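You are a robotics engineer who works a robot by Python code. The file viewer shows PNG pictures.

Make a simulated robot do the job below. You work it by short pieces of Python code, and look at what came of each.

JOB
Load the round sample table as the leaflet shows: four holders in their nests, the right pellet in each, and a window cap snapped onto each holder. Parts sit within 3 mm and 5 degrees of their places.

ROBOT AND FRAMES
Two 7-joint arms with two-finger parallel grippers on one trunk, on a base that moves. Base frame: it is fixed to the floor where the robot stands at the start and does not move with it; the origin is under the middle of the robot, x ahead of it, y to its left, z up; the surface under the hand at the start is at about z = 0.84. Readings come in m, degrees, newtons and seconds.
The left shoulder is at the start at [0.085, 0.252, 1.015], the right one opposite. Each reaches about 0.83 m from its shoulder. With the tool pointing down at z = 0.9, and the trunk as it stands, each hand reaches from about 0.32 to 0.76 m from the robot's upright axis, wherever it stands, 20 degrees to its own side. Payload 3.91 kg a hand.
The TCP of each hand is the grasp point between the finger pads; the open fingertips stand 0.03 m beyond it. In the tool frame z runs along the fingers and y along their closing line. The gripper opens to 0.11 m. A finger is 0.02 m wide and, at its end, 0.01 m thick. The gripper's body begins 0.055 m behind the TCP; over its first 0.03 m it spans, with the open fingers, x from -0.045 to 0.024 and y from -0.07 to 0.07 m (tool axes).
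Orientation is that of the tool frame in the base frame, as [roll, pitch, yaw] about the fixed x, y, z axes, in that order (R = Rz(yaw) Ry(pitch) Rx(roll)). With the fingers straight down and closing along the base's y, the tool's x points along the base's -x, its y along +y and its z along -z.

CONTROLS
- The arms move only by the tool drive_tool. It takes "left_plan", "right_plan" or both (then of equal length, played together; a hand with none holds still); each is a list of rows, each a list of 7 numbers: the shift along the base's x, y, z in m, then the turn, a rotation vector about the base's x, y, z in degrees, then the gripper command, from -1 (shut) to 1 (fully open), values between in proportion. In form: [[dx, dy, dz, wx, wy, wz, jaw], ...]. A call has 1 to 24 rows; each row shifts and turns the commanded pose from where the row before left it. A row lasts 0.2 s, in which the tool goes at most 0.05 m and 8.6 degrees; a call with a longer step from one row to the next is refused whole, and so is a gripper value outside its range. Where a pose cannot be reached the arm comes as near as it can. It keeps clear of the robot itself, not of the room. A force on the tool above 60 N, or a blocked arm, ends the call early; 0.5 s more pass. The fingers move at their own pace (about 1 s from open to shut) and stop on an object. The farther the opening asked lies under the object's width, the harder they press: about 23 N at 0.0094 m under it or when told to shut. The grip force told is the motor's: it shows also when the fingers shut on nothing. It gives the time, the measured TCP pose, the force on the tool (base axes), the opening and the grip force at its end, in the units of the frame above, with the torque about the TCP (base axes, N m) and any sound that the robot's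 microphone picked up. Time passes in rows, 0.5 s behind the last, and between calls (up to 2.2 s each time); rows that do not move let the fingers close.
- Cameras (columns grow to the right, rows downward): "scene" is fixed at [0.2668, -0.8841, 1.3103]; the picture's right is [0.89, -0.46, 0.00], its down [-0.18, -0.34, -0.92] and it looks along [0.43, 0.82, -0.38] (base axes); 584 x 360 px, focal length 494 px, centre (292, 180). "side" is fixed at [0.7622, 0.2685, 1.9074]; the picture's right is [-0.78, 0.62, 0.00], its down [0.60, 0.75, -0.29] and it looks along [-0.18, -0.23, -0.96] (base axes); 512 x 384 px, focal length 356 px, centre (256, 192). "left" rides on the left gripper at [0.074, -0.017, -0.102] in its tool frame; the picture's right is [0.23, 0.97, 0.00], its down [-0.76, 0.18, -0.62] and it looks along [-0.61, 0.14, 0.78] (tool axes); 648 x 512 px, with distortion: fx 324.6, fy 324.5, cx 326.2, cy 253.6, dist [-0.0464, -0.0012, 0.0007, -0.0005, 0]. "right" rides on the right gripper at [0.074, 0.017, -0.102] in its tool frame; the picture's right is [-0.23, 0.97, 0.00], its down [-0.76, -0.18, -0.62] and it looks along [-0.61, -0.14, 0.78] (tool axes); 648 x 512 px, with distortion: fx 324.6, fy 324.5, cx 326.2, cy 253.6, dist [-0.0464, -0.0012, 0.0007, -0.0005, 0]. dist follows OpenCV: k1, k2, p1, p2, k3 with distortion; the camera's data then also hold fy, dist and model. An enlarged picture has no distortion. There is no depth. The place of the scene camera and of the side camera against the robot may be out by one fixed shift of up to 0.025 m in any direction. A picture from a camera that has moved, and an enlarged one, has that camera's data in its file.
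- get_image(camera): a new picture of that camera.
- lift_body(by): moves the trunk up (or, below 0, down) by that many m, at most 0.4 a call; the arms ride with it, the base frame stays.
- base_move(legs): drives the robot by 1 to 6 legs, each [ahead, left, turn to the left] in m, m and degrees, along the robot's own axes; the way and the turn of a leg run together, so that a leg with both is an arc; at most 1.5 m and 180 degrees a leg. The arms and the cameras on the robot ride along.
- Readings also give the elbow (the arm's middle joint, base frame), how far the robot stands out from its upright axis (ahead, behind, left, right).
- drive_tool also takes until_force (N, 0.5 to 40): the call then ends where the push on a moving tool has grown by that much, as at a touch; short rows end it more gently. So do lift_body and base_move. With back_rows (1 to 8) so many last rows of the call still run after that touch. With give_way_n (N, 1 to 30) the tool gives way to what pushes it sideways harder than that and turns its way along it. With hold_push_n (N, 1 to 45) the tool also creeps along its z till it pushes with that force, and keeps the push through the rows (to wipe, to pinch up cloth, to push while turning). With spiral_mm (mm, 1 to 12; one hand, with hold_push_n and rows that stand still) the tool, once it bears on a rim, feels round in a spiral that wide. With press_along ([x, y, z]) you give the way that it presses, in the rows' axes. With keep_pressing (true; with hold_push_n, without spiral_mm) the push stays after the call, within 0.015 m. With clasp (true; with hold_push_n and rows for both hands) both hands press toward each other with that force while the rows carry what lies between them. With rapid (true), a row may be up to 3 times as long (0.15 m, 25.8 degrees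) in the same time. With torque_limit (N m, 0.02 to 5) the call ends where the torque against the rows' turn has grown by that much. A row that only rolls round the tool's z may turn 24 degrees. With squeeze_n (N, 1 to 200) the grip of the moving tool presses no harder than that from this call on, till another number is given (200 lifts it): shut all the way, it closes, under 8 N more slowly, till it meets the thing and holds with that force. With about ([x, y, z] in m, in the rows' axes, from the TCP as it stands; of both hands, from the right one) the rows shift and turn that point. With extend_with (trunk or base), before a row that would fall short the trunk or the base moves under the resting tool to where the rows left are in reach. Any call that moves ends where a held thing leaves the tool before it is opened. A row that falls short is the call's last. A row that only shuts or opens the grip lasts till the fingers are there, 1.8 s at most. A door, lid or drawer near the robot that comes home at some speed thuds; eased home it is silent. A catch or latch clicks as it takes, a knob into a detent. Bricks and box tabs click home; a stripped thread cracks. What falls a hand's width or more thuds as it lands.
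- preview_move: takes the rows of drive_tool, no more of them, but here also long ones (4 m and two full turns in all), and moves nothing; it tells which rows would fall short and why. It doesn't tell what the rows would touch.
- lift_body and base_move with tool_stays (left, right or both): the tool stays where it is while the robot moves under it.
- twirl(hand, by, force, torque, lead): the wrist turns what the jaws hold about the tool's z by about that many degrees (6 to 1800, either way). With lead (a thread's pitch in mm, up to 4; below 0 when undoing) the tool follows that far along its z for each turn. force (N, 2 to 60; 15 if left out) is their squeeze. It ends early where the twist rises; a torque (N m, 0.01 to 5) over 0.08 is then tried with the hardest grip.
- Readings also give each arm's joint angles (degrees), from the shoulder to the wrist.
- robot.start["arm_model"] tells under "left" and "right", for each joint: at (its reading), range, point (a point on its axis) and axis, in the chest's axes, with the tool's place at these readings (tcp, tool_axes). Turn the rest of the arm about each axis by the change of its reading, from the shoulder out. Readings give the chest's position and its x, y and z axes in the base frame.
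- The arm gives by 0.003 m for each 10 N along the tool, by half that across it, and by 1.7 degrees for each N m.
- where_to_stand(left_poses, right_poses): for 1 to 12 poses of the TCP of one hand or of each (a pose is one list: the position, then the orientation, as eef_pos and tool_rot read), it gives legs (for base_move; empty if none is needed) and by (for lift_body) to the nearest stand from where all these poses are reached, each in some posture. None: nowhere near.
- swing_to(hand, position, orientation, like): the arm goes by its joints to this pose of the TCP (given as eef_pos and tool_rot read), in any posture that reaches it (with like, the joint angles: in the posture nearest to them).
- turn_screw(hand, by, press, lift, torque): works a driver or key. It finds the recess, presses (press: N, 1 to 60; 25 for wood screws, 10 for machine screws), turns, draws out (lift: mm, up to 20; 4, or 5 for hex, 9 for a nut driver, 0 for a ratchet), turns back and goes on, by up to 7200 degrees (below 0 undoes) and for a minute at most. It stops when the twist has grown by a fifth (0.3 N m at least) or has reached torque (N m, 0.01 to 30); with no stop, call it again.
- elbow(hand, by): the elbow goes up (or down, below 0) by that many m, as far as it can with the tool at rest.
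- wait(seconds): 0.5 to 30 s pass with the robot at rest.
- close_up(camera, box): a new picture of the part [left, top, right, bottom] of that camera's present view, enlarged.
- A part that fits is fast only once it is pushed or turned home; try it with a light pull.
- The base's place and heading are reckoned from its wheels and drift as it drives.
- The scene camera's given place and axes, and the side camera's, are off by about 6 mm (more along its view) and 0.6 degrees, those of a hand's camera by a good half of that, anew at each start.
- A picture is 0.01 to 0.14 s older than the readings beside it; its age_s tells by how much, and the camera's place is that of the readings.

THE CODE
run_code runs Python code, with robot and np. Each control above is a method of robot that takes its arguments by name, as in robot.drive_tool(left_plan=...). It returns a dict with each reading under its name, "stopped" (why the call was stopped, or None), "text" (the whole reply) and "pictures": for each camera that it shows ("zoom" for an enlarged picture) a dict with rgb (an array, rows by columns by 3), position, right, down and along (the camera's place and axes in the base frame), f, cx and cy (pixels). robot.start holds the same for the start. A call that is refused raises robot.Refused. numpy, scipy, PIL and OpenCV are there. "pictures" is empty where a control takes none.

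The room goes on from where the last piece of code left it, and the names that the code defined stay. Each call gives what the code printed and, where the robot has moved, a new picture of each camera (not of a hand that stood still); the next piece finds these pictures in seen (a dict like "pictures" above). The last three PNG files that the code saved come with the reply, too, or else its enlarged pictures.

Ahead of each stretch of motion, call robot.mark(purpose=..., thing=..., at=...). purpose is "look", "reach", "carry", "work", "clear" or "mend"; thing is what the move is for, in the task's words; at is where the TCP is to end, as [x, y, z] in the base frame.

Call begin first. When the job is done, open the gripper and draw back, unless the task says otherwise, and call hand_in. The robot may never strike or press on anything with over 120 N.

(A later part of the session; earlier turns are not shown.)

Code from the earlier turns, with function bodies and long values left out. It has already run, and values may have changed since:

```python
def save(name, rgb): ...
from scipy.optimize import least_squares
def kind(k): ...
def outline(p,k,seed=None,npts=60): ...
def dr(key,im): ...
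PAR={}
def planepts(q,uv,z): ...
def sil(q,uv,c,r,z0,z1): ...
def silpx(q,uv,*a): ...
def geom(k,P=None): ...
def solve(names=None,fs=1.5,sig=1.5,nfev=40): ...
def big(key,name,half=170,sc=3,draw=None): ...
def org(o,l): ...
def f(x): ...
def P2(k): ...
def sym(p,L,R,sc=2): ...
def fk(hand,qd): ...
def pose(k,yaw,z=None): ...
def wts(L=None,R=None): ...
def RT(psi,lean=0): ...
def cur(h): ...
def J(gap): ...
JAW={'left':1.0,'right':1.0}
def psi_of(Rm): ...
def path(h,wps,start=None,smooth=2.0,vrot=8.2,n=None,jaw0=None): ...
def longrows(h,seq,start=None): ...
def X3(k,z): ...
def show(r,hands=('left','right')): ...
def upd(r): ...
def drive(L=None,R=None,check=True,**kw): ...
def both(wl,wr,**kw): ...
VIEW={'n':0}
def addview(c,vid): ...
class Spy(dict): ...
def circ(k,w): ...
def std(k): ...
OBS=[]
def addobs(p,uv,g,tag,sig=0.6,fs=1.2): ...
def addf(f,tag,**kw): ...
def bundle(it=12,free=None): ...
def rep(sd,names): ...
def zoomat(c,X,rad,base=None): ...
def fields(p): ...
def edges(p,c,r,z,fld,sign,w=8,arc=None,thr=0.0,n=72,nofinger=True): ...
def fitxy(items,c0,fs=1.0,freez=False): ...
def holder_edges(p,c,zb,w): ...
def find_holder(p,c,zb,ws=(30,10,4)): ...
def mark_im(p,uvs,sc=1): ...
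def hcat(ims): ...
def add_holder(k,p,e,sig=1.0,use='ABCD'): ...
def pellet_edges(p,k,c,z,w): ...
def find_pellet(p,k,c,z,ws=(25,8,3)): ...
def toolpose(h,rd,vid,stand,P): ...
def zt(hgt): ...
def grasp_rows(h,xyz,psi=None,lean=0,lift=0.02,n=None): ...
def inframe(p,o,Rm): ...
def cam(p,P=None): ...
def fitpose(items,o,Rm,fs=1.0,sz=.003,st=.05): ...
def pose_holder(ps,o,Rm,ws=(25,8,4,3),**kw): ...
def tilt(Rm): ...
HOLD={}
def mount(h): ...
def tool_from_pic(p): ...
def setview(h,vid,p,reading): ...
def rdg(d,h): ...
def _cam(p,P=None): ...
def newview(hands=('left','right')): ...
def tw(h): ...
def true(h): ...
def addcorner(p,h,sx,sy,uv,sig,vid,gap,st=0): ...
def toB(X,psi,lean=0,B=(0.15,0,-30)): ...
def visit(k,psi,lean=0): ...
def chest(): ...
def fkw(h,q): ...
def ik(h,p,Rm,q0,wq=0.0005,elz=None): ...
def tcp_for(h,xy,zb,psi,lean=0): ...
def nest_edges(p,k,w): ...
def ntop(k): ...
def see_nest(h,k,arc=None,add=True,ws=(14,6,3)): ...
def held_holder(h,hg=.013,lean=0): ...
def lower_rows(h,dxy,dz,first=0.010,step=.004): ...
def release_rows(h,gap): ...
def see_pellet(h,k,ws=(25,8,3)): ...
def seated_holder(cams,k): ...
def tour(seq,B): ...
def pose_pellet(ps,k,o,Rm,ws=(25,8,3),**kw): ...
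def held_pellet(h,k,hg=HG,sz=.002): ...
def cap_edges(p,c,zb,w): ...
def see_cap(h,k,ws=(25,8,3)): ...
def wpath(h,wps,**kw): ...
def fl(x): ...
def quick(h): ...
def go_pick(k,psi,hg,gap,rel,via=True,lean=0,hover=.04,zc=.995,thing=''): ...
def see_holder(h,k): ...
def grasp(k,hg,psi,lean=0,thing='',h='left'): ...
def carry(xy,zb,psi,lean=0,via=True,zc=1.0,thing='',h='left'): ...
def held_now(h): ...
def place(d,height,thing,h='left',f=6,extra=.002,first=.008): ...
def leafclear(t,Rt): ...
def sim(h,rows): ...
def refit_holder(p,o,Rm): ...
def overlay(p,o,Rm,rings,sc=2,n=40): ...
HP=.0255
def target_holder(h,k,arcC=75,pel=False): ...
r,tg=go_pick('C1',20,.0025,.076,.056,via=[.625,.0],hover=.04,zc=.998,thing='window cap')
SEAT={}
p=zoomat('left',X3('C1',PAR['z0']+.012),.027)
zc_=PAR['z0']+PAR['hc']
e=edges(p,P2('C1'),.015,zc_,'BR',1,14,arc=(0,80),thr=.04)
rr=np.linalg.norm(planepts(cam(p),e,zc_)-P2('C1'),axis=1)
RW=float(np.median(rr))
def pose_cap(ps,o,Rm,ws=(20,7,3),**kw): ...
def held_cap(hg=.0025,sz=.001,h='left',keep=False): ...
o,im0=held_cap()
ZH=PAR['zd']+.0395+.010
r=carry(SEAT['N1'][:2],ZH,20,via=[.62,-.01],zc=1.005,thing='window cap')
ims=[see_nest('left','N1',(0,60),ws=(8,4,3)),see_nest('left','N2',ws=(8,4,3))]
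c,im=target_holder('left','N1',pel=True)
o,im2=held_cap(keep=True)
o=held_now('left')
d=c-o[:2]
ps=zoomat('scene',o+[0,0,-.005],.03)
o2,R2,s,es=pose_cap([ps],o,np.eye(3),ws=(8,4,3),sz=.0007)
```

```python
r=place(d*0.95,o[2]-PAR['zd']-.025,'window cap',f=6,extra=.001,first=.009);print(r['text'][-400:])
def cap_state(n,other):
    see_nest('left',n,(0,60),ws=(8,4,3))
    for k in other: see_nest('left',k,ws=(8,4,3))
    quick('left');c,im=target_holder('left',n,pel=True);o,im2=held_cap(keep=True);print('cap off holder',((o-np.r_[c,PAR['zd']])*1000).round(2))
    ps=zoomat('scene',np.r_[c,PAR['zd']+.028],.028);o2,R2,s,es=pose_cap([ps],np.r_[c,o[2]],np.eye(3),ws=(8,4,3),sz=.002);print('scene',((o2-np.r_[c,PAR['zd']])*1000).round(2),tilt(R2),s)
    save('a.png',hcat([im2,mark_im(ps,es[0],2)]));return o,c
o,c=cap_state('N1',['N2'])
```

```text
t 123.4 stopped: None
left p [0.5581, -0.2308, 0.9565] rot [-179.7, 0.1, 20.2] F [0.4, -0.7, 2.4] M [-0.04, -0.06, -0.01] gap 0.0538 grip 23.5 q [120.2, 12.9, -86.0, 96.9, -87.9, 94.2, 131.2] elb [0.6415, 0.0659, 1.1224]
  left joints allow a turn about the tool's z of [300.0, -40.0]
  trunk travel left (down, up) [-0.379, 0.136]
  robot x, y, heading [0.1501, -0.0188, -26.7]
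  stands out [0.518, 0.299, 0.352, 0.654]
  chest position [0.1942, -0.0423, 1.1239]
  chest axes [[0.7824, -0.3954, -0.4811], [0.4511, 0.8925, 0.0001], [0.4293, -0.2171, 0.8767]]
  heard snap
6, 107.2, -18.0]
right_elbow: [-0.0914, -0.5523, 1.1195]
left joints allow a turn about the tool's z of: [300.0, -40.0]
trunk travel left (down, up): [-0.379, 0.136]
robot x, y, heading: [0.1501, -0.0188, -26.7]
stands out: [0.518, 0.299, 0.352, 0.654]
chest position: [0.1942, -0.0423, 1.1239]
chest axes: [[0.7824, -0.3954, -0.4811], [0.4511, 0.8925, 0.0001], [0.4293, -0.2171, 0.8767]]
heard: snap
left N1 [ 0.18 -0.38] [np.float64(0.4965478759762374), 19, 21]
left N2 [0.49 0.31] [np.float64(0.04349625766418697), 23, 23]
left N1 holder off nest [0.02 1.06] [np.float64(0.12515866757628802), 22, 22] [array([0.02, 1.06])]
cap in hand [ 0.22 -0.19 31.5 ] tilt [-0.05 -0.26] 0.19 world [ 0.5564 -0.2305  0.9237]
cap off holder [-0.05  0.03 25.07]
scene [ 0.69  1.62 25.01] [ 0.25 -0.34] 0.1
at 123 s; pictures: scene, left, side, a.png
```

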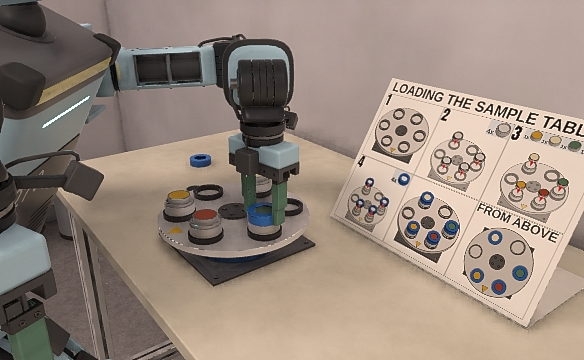

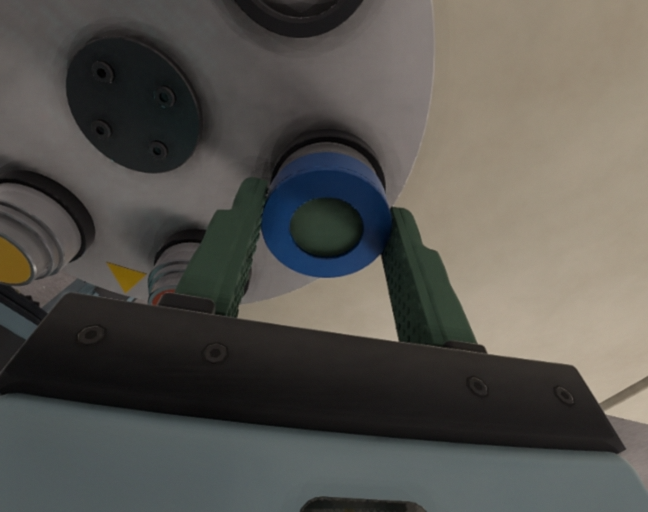

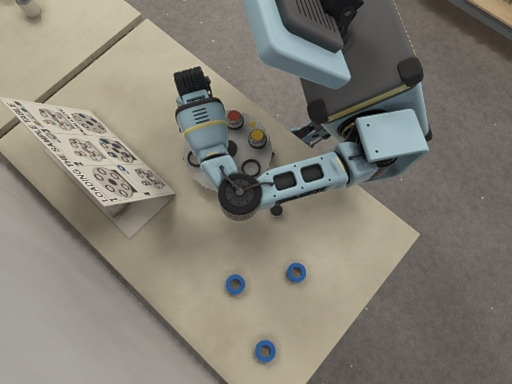

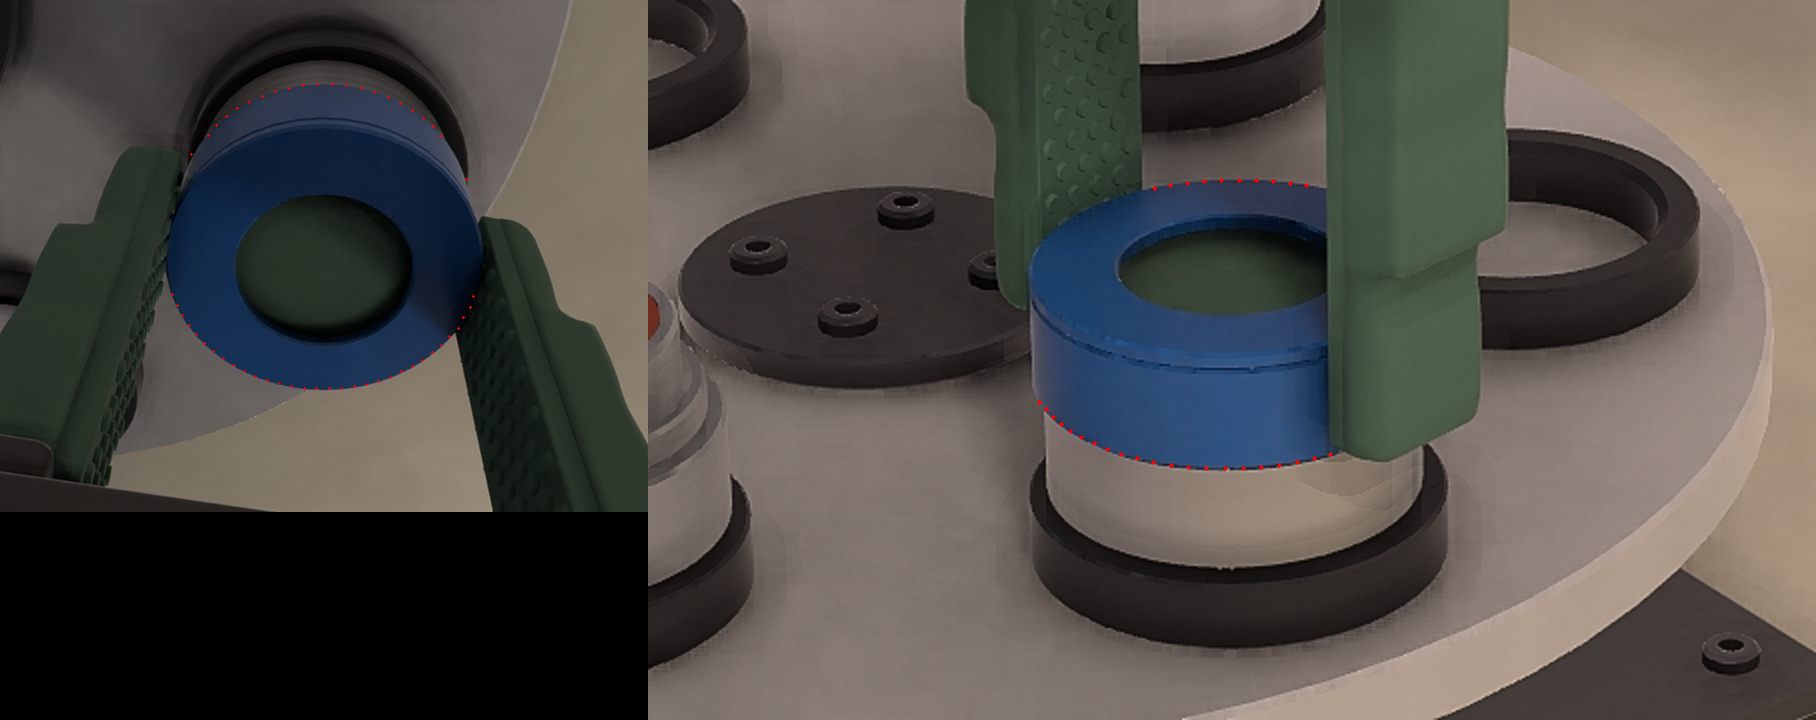

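```python
def press_pull():
    t=cur('left')[0]
    robot.mark(purpose='work',thing='window cap',at=fl(t))
    r=drive(L=[[0,0,-.002,0,0,0,-1.]]*3+[[0,0,.002,0,0,0,-1.],[0,0,.002,0,0,0,-1.]],until_force=12,back_rows=2);newview();return r
def holder_z(n,c):
    ps=zoomat('scene',np.r_[c,PAR['zd']+.028],.028);z=PAR['zd']+PAR['hB']
    e=edges(ps,c,PAR['rA'],z+.002,'L',-1,16,arc=(0,45),thr=.04)
    f=lambda dz: silpx(cam(ps),e,c,PAR['rA'],z+dz[0],z+dz[0]);dz=least_squares(f,[.002],x_scale=.001,loss='cauchy').x[0]
    ec=edges(ps,c,PAR['rc'],PAR['zd']+.025+dz,'BR',-1,8,arc=(0,60),thr=.04)
    f=lambda d_: silpx(cam(ps),ec,c,PAR['rc'],PAR['zd']+d_[0],PAR['zd']+d_[0]);zc=least_squares(f,[.025+dz],x_scale=.001,loss='cauchy').x[0]
    print(n,'holder raised mm %.2f; cap bottom above holder bottom mm %.2f'%(dz*1000,(zc-dz)*1000),len(e),len(ec));return dz,mark_im(ps,[e,ec],2)
dz0,im0=holder_z('N1',c)
r=press_pull()
dz,im=holder_z('N1',c);save('a.png',im)
```

```text
N1 holder raised mm -0.18; cap bottom above holder bottom mm 26.08 18 18
t 125.2 stopped: None
left p [0.558, -0.2308, 0.9565] rot [-179.7, 0.1, 20.2] F [2.1, -1.6, -3.3] M [-0.09, -0.1, -0.02] gap 0.0538 grip 22.8 q [120.2, 12.9, -86.0, 97.0, -88.0, 94.2, 131.3] elb [0.6398, 0.0649, 1.1266]
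  left joints allow a turn about the tool's z of [300.0, -40.0]
  a touch in row 4; it went on from row 5 
  trunk travel left (down, up) [-0.378, 0.137]
  robot x, y, heading [0.1501, -0.0188, -26.7]
  stands out [0.518, 0.299, 0.352, 0.654]
  chest position [0.1944, -0.0423, 1.1238]
  chest axes [[0.7823, -0.3954, -0.4813], [0.4511, 0.8925, 0.0], [0.4295, -0.2171, 0.8766]]
N1 holder raised mm -0.24; cap bottom above holder bottom mm 26.05 18 18
at 125 s; pictures: scene, side, a.png
```

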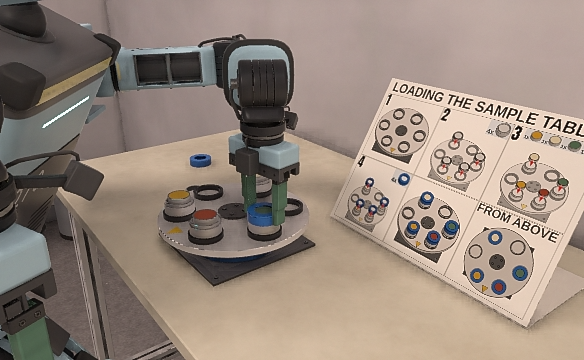

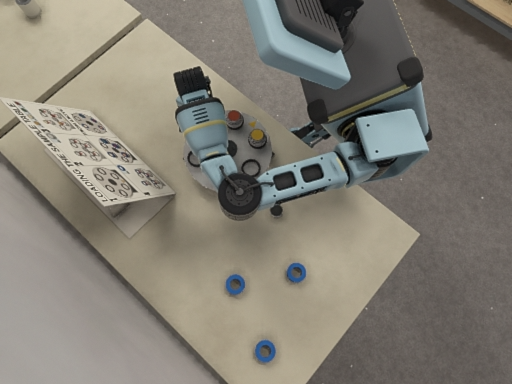

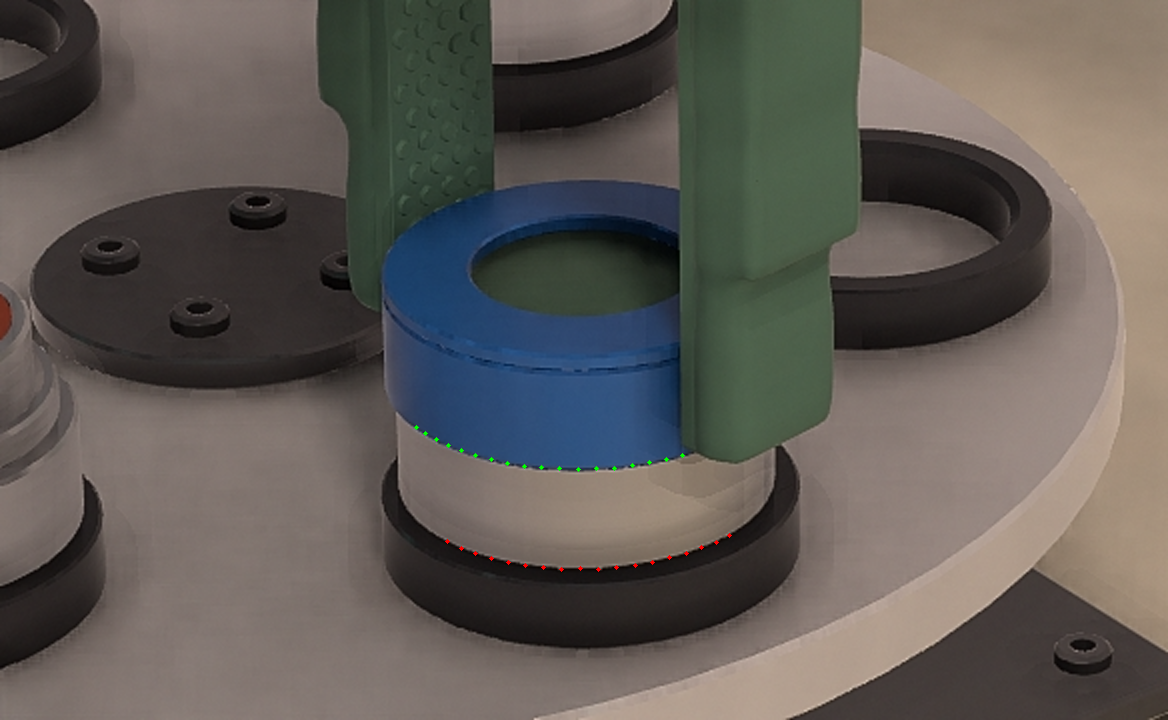

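```python
r,tg=go_pick('C2',15,.0025,.076,.072,via=[.62,.05],hover=.04,zc=1.003,thing='window cap');newview()
ims=[see_cap('left','C2'),see_pellet('left','black')];quick('left');print(tw('left')[0],tg)
dz,im=holder_z('N1',c);save('a.png',hcat([ims[0],im]))
```

```text
19
t 129.7 stopped: None
left p [0.6098, 0.2724, 0.914] rot [180.0, 0.0, 15.1] F [-0.1, 0.3, 0.7] M [-0.03, 0.01, 0.03] gap 0.0753 grip 0.1 q [111.5, 108.8, -86.5, 134.8, -90.7, 85.9, 68.0] elb [0.3989, 0.4998, 1.1249]
  left joints allow a turn about the tool's z of [240.0, -100.0]
  trunk travel left (down, up) [-0.378, 0.137]
  robot x, y, heading [0.1501, -0.0188, -26.7]
  stands out [0.352, 0.299, 0.642, 0.654]
  chest position [0.1942, -0.0422, 1.1237]
  chest axes [[0.7824, -0.3954, -0.4812], [0.451, 0.8925, 0.0], [0.4295, -0.2171, 0.8766]]
left C2 [-0.18  0.2 ] [np.float64(1.2472066264912143), 55, 58]
left black [ 13.72 -10.18] [np.float64(0.8904966187598098), 7, 8]
[0.60891177 0.27231323 0.91321658] [0.61016386 0.27312751 0.91265513]
N1 holder raised mm -0.36; cap bottom above holder bottom mm 26.05 18 24
at 130 s; pictures: scene, left, side, a.png
```

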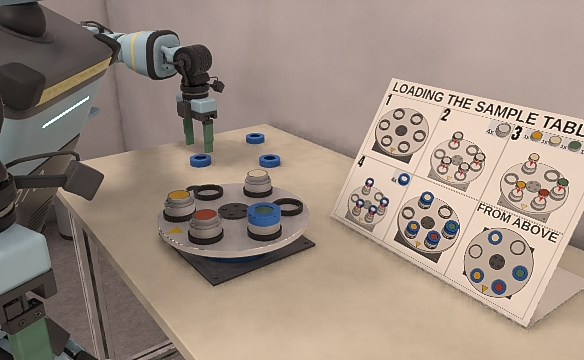

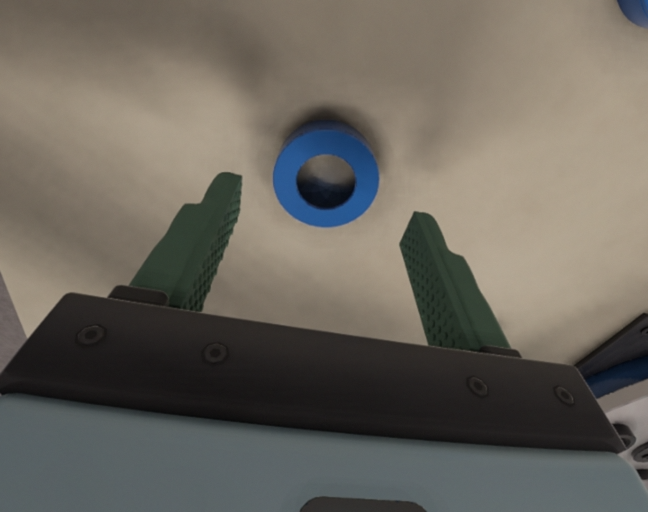

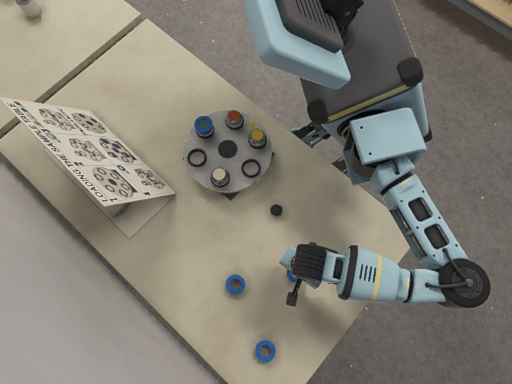

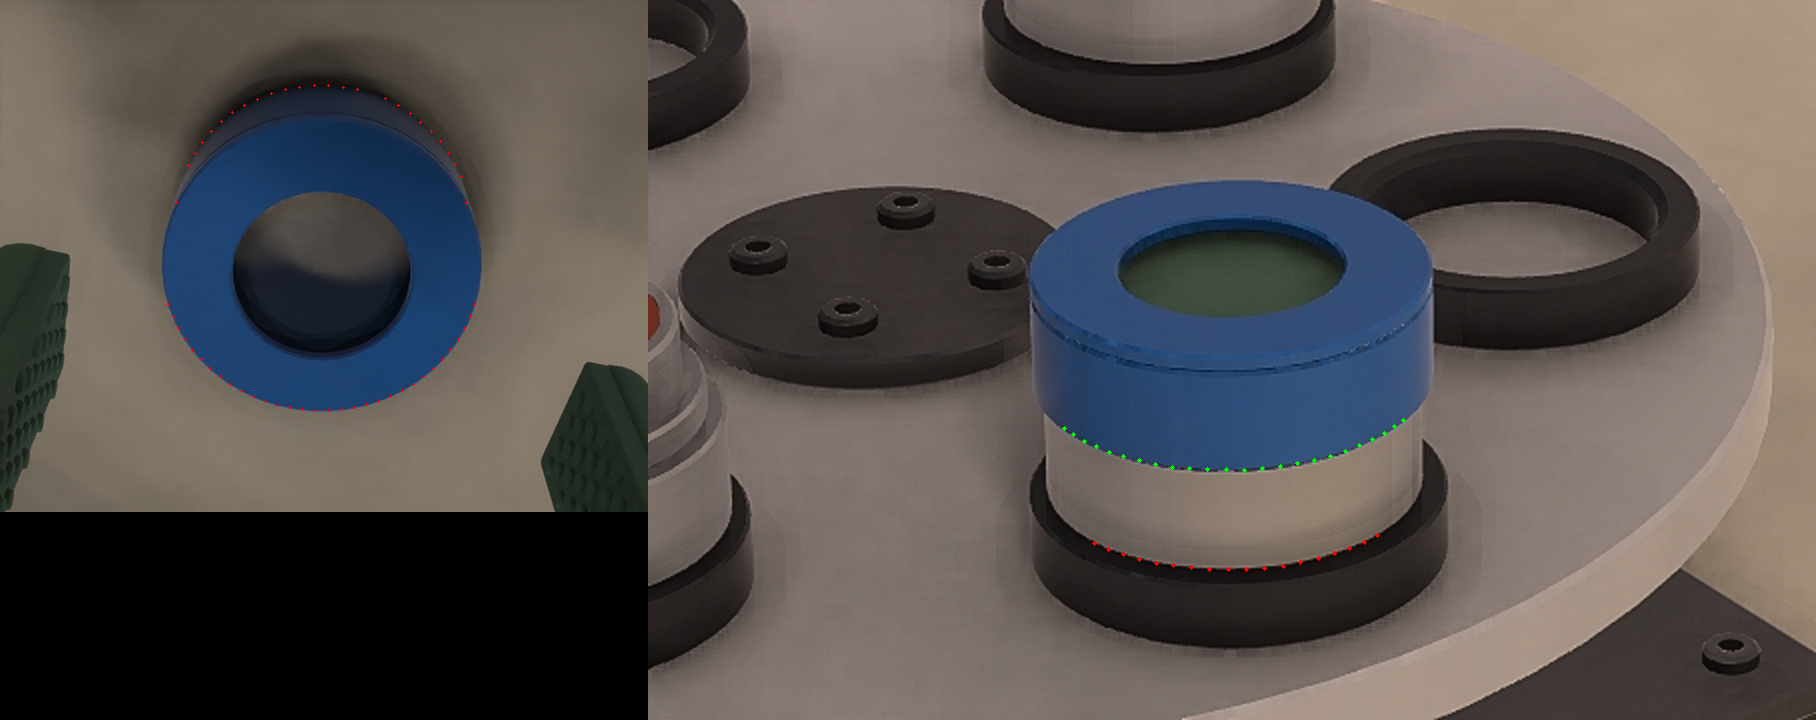

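```python
OBS[:]=[o_ for o_ in OBS if o_['tag']!=('black','left',VIEW['n'])];quick('left');print(tw('left')[0])
def cap_over(k,n,psi,other,via,psig=None):
    r=grasp(k,.0025,psi if psig is None else psig,thing='window cap');assert r['left_finger_gap']>.05
    o,im0=held_cap()
    r=carry(SEAT[n][:2],ZH,psi,via=via,zc=1.005,thing='window cap')
    see_nest('left',n,(0,60),ws=(8,4,3))
    for k2 in other: see_nest('left',k2,ws=(8,4,3))
    quick('left')
    c,im=target_holder('left',n,pel=True);o,im2=held_cap(keep=True);o=held_now('left');d=c-o[:2];print('err',d*1000,'height',o[2]-PAR['zd']-.025)
    ps=zoomat('scene',o+[0,0,-.005],.03);save('a.png',hcat([im,mark_im(ps,[],2)]));return o,c,d
o,c,d=cap_over('C2','N0',15,[],[.61,.06])
```

```text
[0.60878875 0.27216275 0.91296119]
t 132.5 stopped: None
left p [0.6118, 0.2742, 0.8914] rot [180.0, 0.0, 15.1] F [1.4, 0.5, -0.1] M [0.0, 0.0, -0.02] gap 0.0538 grip 23.1 q [112.1, 108.0, -92.5, 134.0, -94.6, 82.4, 68.2] elb [0.4032, 0.4973, 1.1254]
  left joints allow a turn about the tool's z of [240.0, -100.0]
  trunk travel left (down, up) [-0.378, 0.137]
  robot x, y, heading [0.1501, -0.0188, -26.7]
  stands out [0.352, 0.298, 0.643, 0.654]
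  chest position [0.1952, -0.0416, 1.126]
  chest axes [[0.7842, -0.3963, -0.4775], [0.4511, 0.8925, 0.0], [0.4261, -0.2154, 0.8787]]
cap in hand [-0.7  -0.22 32.07] tilt [ 0.35 -0.09] 0.24 world [0.6106 0.2736 0.8583]
19
t 136.7 stopped: None
left p [0.4694, -0.1988, 0.9797] rot [180.0, 0.0, 15.1] F [0.4, -0.3, -0.3] M [-0.01, -0.01, 0.01] gap 0.0538 grip 22.8 q [124.0, 11.7, -84.3, 113.0, -82.9, 94.3, 143.7] elb [0.6367, 0.0586, 1.1473]
  left joints allow a turn about the tool's z of [310.0, -30.0]
  trunk travel left (down, up) [-0.378, 0.137]
  robot x, y, heading [0.1501, -0.0188, -26.7]
  stands out [0.461, 0.299, 0.351, 0.654]
  chest position [0.1947, -0.0424, 1.1216]
  chest axes [[0.7811, -0.3948, -0.4837], [0.4511, 0.8925, 0.0], [0.4317, -0.2182, 0.8752]]
aim [ 0.46849617 -0.19750913  0.98018349]
left N0 [-0.27 -1.12] [np.float64(0.7486460197271882), 18, 20]
left N0 holder off nest [0.92 0.76] [np.float64(0.028680405126936315), 22, 22] [array([0.92, 0.76])]
cap in hand [-0.18 -0.35 31.46] tilt [-0.98 -0.76] 0.48 world [ 0.4679 -0.1974  0.9477]
err [0.15268204 0.60811345] height 0.02346325079840341
at 137 s; pictures: scene, left, side, a.png
```

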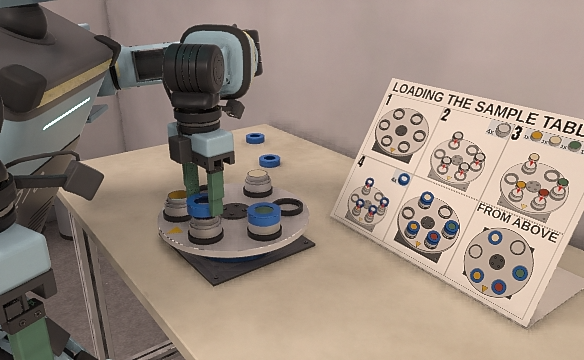

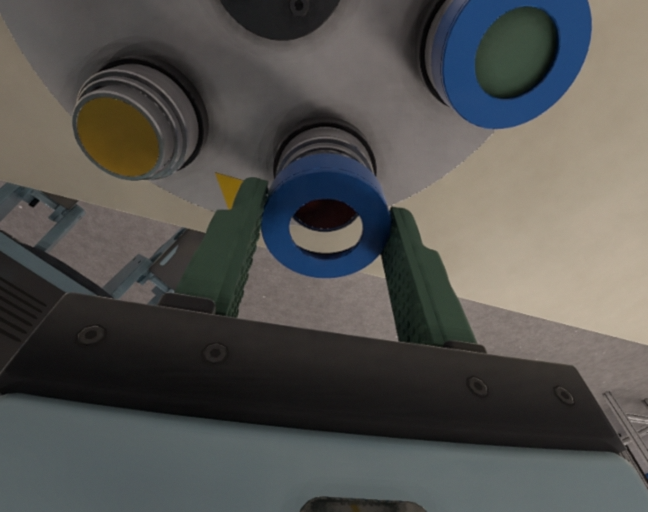

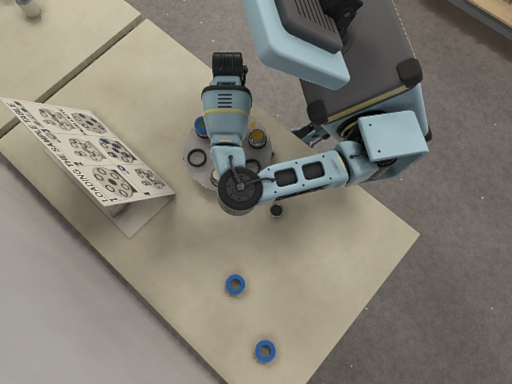

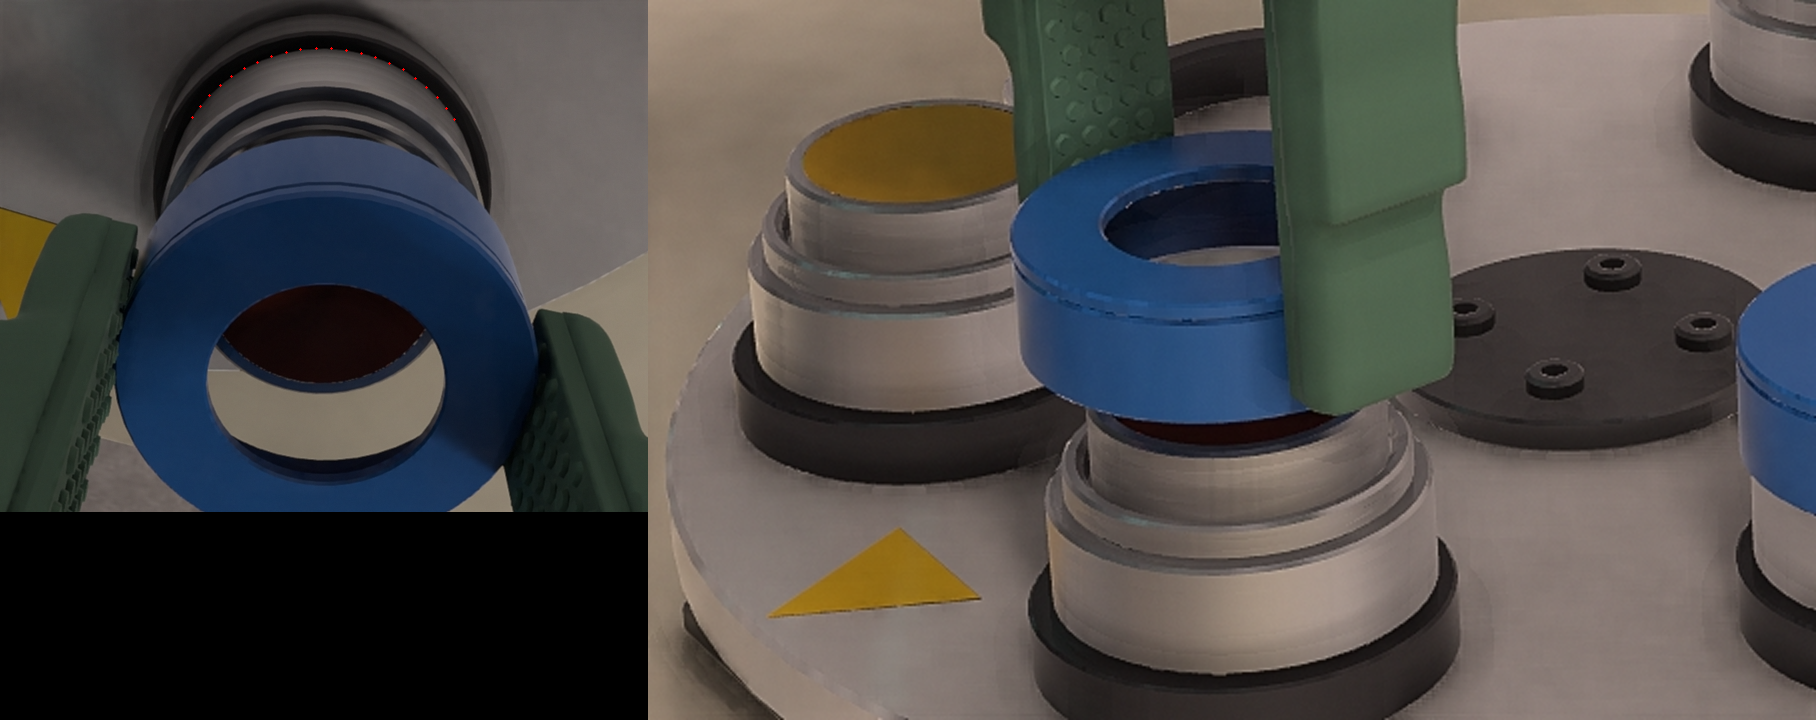

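```python
def snap(n,c,d,height):
    assert np.linalg.norm(d)<.003
    rows=lower_rows('left',d,height-.004,first=.009,step=.0045)+[[0,0,-.0025,0,0,0,-1.]]*4
    robot.mark(purpose='work',thing='window cap',at=fl(cur('left')[0]+[d[0],d[1],-height]))
    r=drive(L=rows,until_force=12);newview()
    dz,im=holder_z(n,c);return r,im
def pull(n,c,dz=.002):
    robot.mark(purpose='work',thing='window cap',at=fl(cur('left')[0]+[0,0,dz]))
    r=drive(L=[[0,0,dz,0,0,0,-1.]]+[[0,0,0,0,0,0,-1.]]*2);newview()
    dz,im=holder_z(n,c);return r,im
r,im=snap('N0',c,d*.9,o[2]-PAR['zd']-.025)
if 'snap' in str(r.get('heard')): r,im=pull('N0',c)
save('a.png',im)
```

```text
t 139.2 stopped: stopped in row 9 (left hand): the force on the tool changed by as much as was asked; the commanded pose now lies on the row's line, as far along as the tool got
left p [0.4686, -0.196, 0.9565] rot [180.0, 0.0, 15.1] F [0.3, -1.1, 1.1] M [-0.01, 0.02, 0.04] gap 0.0538 grip 23.2 q [121.8, 12.0, -86.3, 113.8, -85.8, 92.7, 144.0] elb [0.6363, 0.0619, 1.1306]
  left joints allow a turn about the tool's z of [310.0, -30.0]
  trunk travel left (down, up) [-0.376, 0.139]
  robot x, y, heading [0.1501, -0.0188, -26.7]
  stands out [0.46, 0.299, 0.351, 0.654]
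  chest position [0.1947, -0.0423, 1.1216]
  chest axes [[0.7811, -0.3948, -0.4837], [0.4511, 0.8925, 0.0], [0.4318, -0.2182, 0.8752]]
  heard snap
  stopped in row 9 (left hand) the force on the tool changed by as much as was asked; the commanded pose now lies on the row's line, as far along as the tool got
N0 holder raised mm -0.23; cap bottom above holder bottom mm 25.86 18 16
t 139.8 stopped: None
left p [0.4682, -0.1964, 0.9579] rot [180.0, 0.0, 15.1] F [0.1, 0.9, -2.7] M [-0.01, 0.02, 0.0] gap 0.0538 grip 22.6 q [122.0, 11.9, -86.2, 114.0, -85.7, 92.8, 144.2] elb [0.639, 0.058, 1.1333]
  left_mean force [0.08, -0.54, -2.39]
  right_mean force [-0.66, -0.14, 0.02]
  left joints allow a turn about the tool's z of [310.0, -30.0]
  trunk travel left (down, up) [-0.376, 0.139]
  robot x, y, heading [0.1501, -0.0188, -26.7]
  stands out [0.46, 0.299, 0.351, 0.654]
  chest position [0.1948, -0.0425, 1.1216]
  chest axes [[0.7811, -0.3947, -0.4839], [0.4511, 0.8925, 0.0001], [0.4318, -0.2183, 0.8751]]
N0 holder raised mm 0.07; cap bottom above holder bottom mm 26.54 18 15
at 140 s; pictures: scene, left, side, a.png
```

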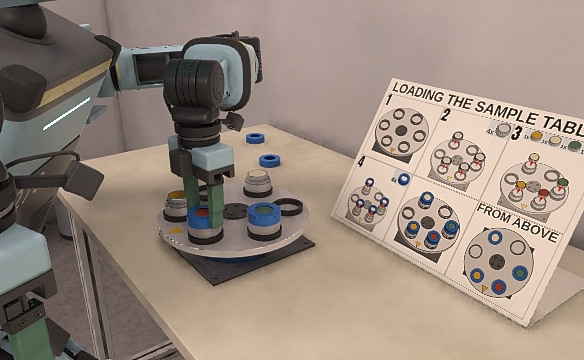

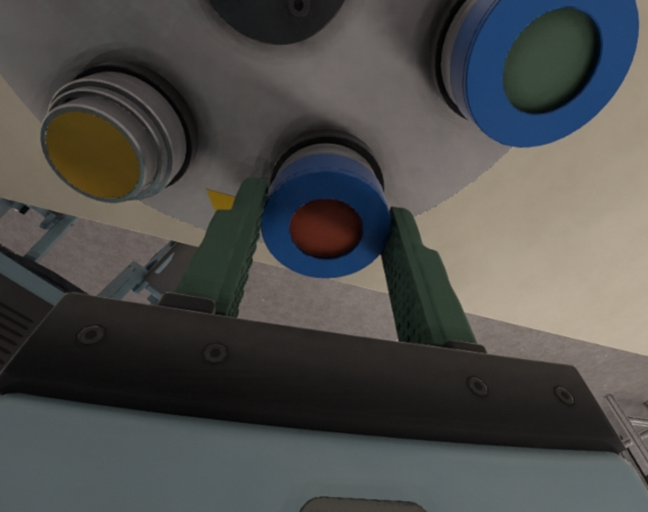

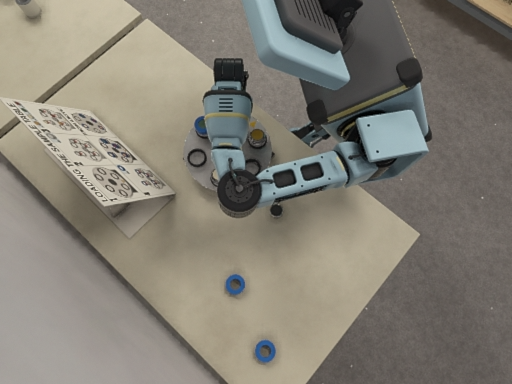

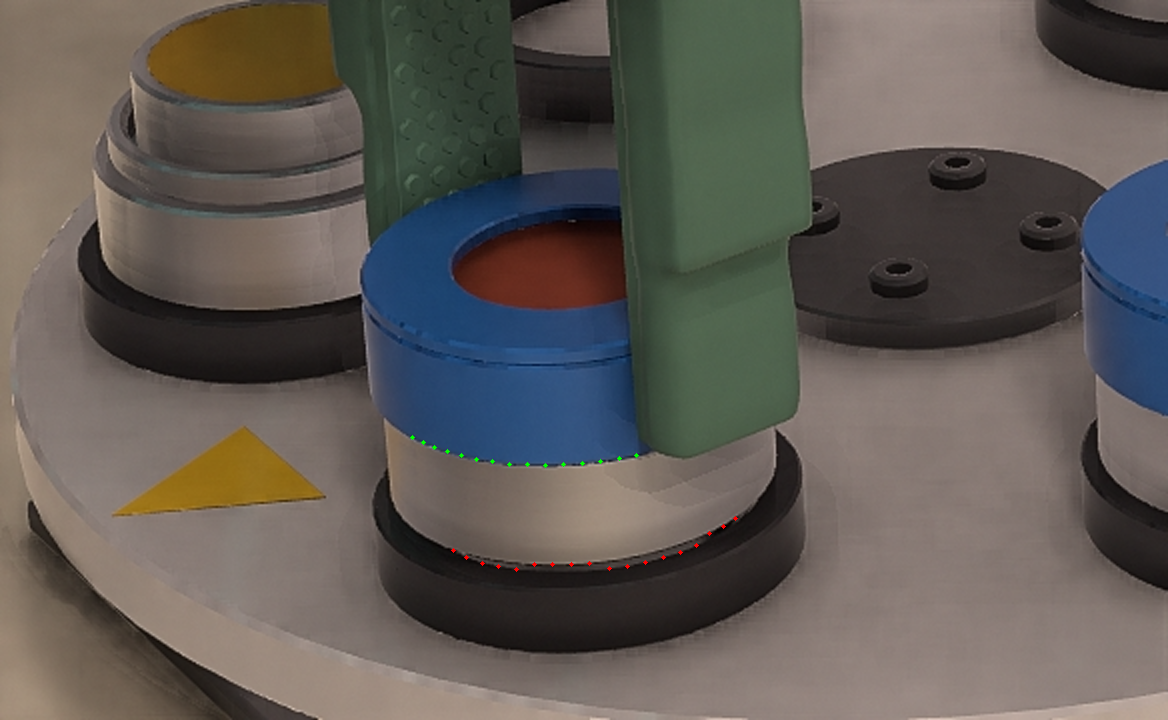

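```python
def release_rows(h,gap,down=0.0):
    return ([[0,0,-REL['down'],0,0,0,-1.]] if REL['down'] else [])+[[0,0,0,0,0,0,J(gap)]]
REL={'down':.0015}
def go_pick(k,psi,hg,gap,rel,via=True,lean=0,hover=.04,zc=.995,thing=''):
    tg=X3(k,zt(hg)+hover);off=np.array([0,0,REL['down']])
    JAW['left']=J(rel)
    w=[dict(dp=[0,0,.04],v=.022)]
    w+=[dict(p=np.r_[via,zc]+off,psi=(psi+psi_of(tw('left')[1]))/2,lean=0,jaw=J(gap))]
    w+=[dict(p=tg+[0,0,.035]+off,psi=psi,lean=lean,jaw=J(gap)),dict(p=tg+off,v=.022)]
    L=release_rows('left',rel)+wpath('left',w,smooth=2.5);print(len(L))
    robot.mark(purpose='reach',thing=thing,at=fl(tg))
    return drive(L=L),tg
r,tg=go_pick('C3',15,.0025,.076,.07,via=[.62,.0],hover=.04,zc=1.005,thing='window cap');newview()
ims=[see_cap('left','C3')];quick('left');print(tw('left')[0],tg)
dz,im=holder_z('N0',c);save('a.png',hcat([ims[0],im]))
```

```text
19
t 144.3 stopped: None
left p [0.7687, 0.1887, 0.9145] rot [-180.0, 0.3, 15.0] F [0.3, 0.1, -0.1] M [0.03, 0.0, 0.01] gap 0.076 grip 0.0 q [109.1, 77.4, -80.0, 103.0, -91.6, 91.1, 67.3] elb [0.5572, 0.4136, 1.1024]
  left joints allow a turn about the tool's z of [240.0, -100.0]
  trunk travel left (down, up) [-0.376, 0.139]
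  robot x, y, heading [0.1501, -0.0188, -26.7]
  stands out [0.525, 0.299, 0.636, 0.654]
  chest position [0.1953, -0.0431, 1.1205]
  chest axes [[0.7819, -0.3952, -0.4821], [0.4511, 0.8925, 0.0], [0.4303, -0.2175, 0.8761]]
left C3 [0.13 1.17] [np.float64(0.22385376186896078), 58, 60]
[0.76759642 0.18703713 0.91420919] [0.76726792 0.18933337 0.91265513]
N0 holder raised mm -0.22; cap bottom above holder bottom mm 25.94 18 24
at 144 s; pictures: scene, left, side, a.png
```

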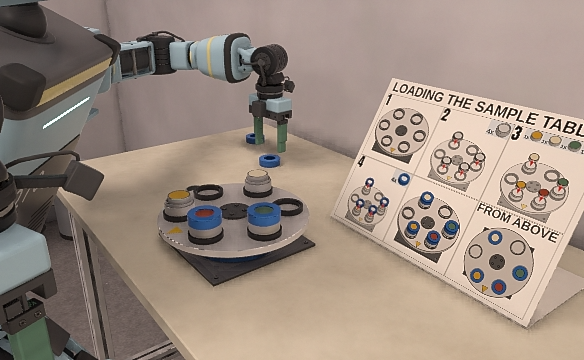

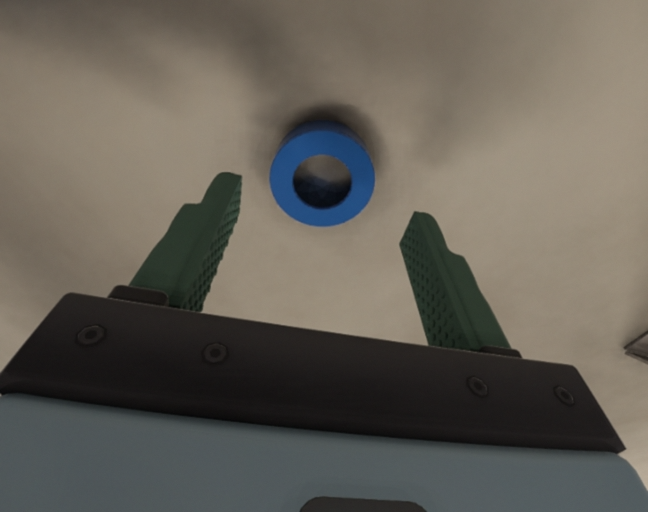

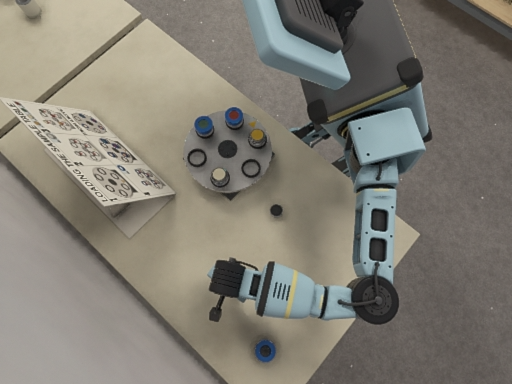

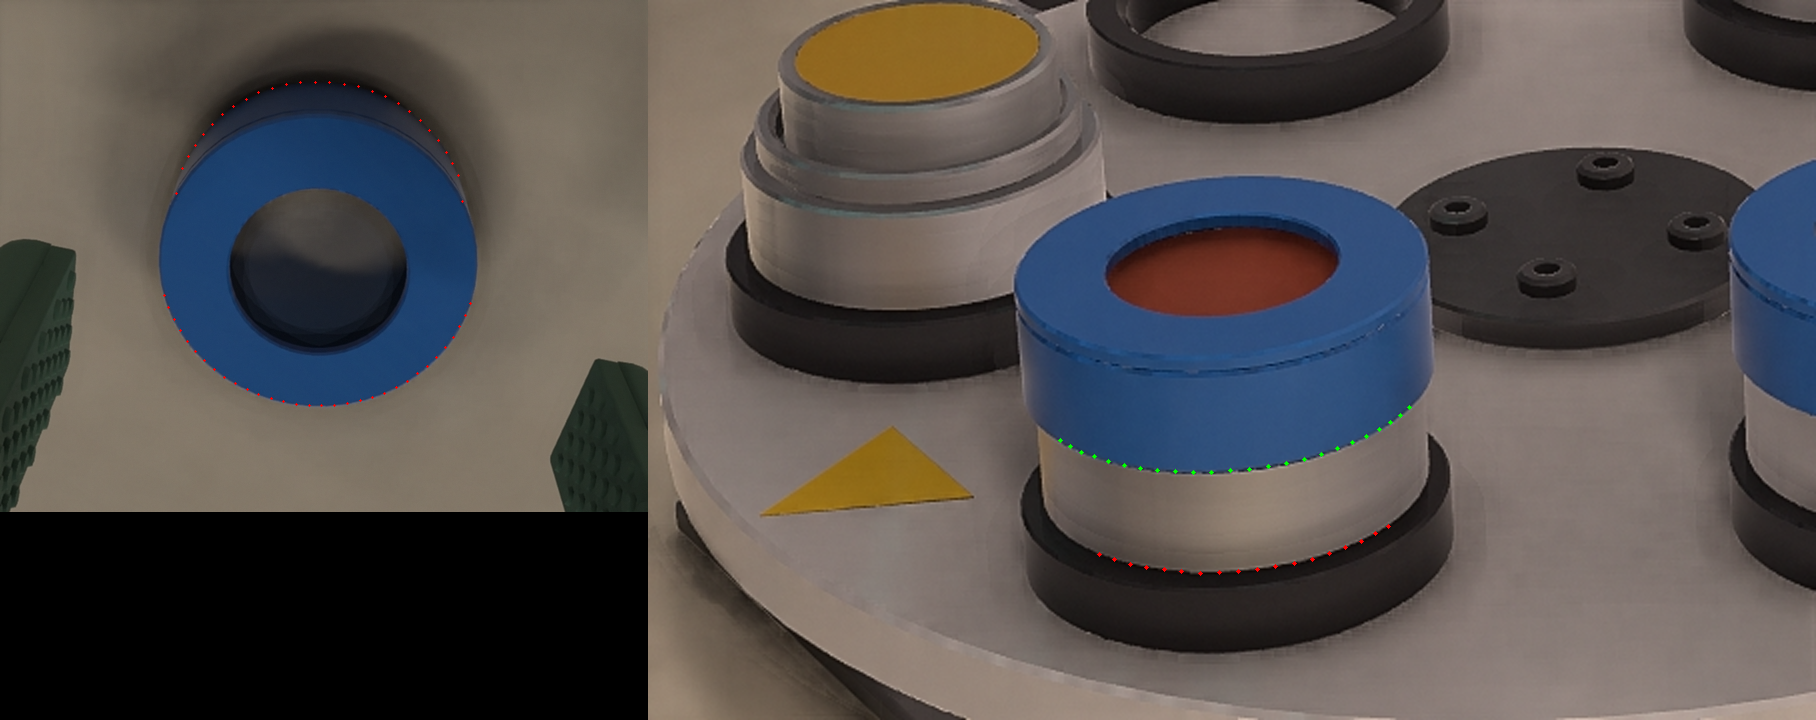

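```python
o,c,d=cap_over('C3','N5',10,['N4'],[.63,.06],psig=15)
```

```text
t 146.8 stopped: None
left p [0.7696, 0.1922, 0.8899] rot [-179.8, -0.3, 15.1] F [-0.1, -0.9, 0.7] M [0.03, 0.0, 0.03] gap 0.0541 grip 23.7 q [105.7, 77.8, -80.3, 103.3, -93.7, 87.5, 67.2] elb [0.5535, 0.4164, 1.0959]
  left joints allow a turn about the tool's z of [240.0, -100.0]
  trunk travel left (down, up) [-0.376, 0.139]
  robot x, y, heading [0.1501, -0.0188, -26.7]
  stands out [0.522, 0.299, 0.636, 0.654]
  chest position [0.1953, -0.0431, 1.1205]
  chest axes [[0.7819, -0.3952, -0.4821], [0.4511, 0.8925, 0.0], [0.4302, -0.2175, 0.8761]]
cap in hand [-0.19 -0.19 31.61] tilt [ 0.3  -0.31] 0.26 world [0.768  0.192  0.8578]
17
t 150.6 stopped: None
left p [0.4524, -0.1054, 0.9787] rot [-179.8, 0.4, 9.7] F [-0.1, -0.2, 0.3] M [0.01, -0.02, 0.02] gap 0.0541 grip 22.8 q [123.9, 23.9, -82.1, 132.4, -79.6, 94.0, 145.8] elb [0.6554, 0.1262, 1.1423]
  left joints allow a turn about the tool's z of [320.0, -30.0]
  trunk travel left (down, up) [-0.376, 0.139]
  robot x, y, heading [0.1501, -0.0188, -26.7]
  stands out [0.451, 0.3, 0.425, 0.654]
  chest position [0.1963, -0.0431, 1.1193]
  chest axes [[0.7805, -0.3944, -0.485], [0.4511, 0.8925, 0.0], [0.4328, -0.2188, 0.8745]]
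aim [ 0.45235304 -0.10396441  0.97972663]
left N5 [-0.84 -0.39] [np.float64(0.49457971274579243), 20, 23]
left N4 [-0.24 -0.02] [np.float64(0.004772168971503577), 27, 27]
left N5 holder off nest [ 0.7  -0.16] [np.float64(0.03284411267001725), 22, 22] [array([ 0.7 , -0.16])]
cap in hand [ 0.36 -0.34 30.92] tilt [-0.15 -0.53] 0.4 world [ 0.4524 -0.1044  0.9474]
err [-0.24640921  1.20418716] height 0.023048122859299823
at 151 s; pictures: scene, left, side, a.png
```

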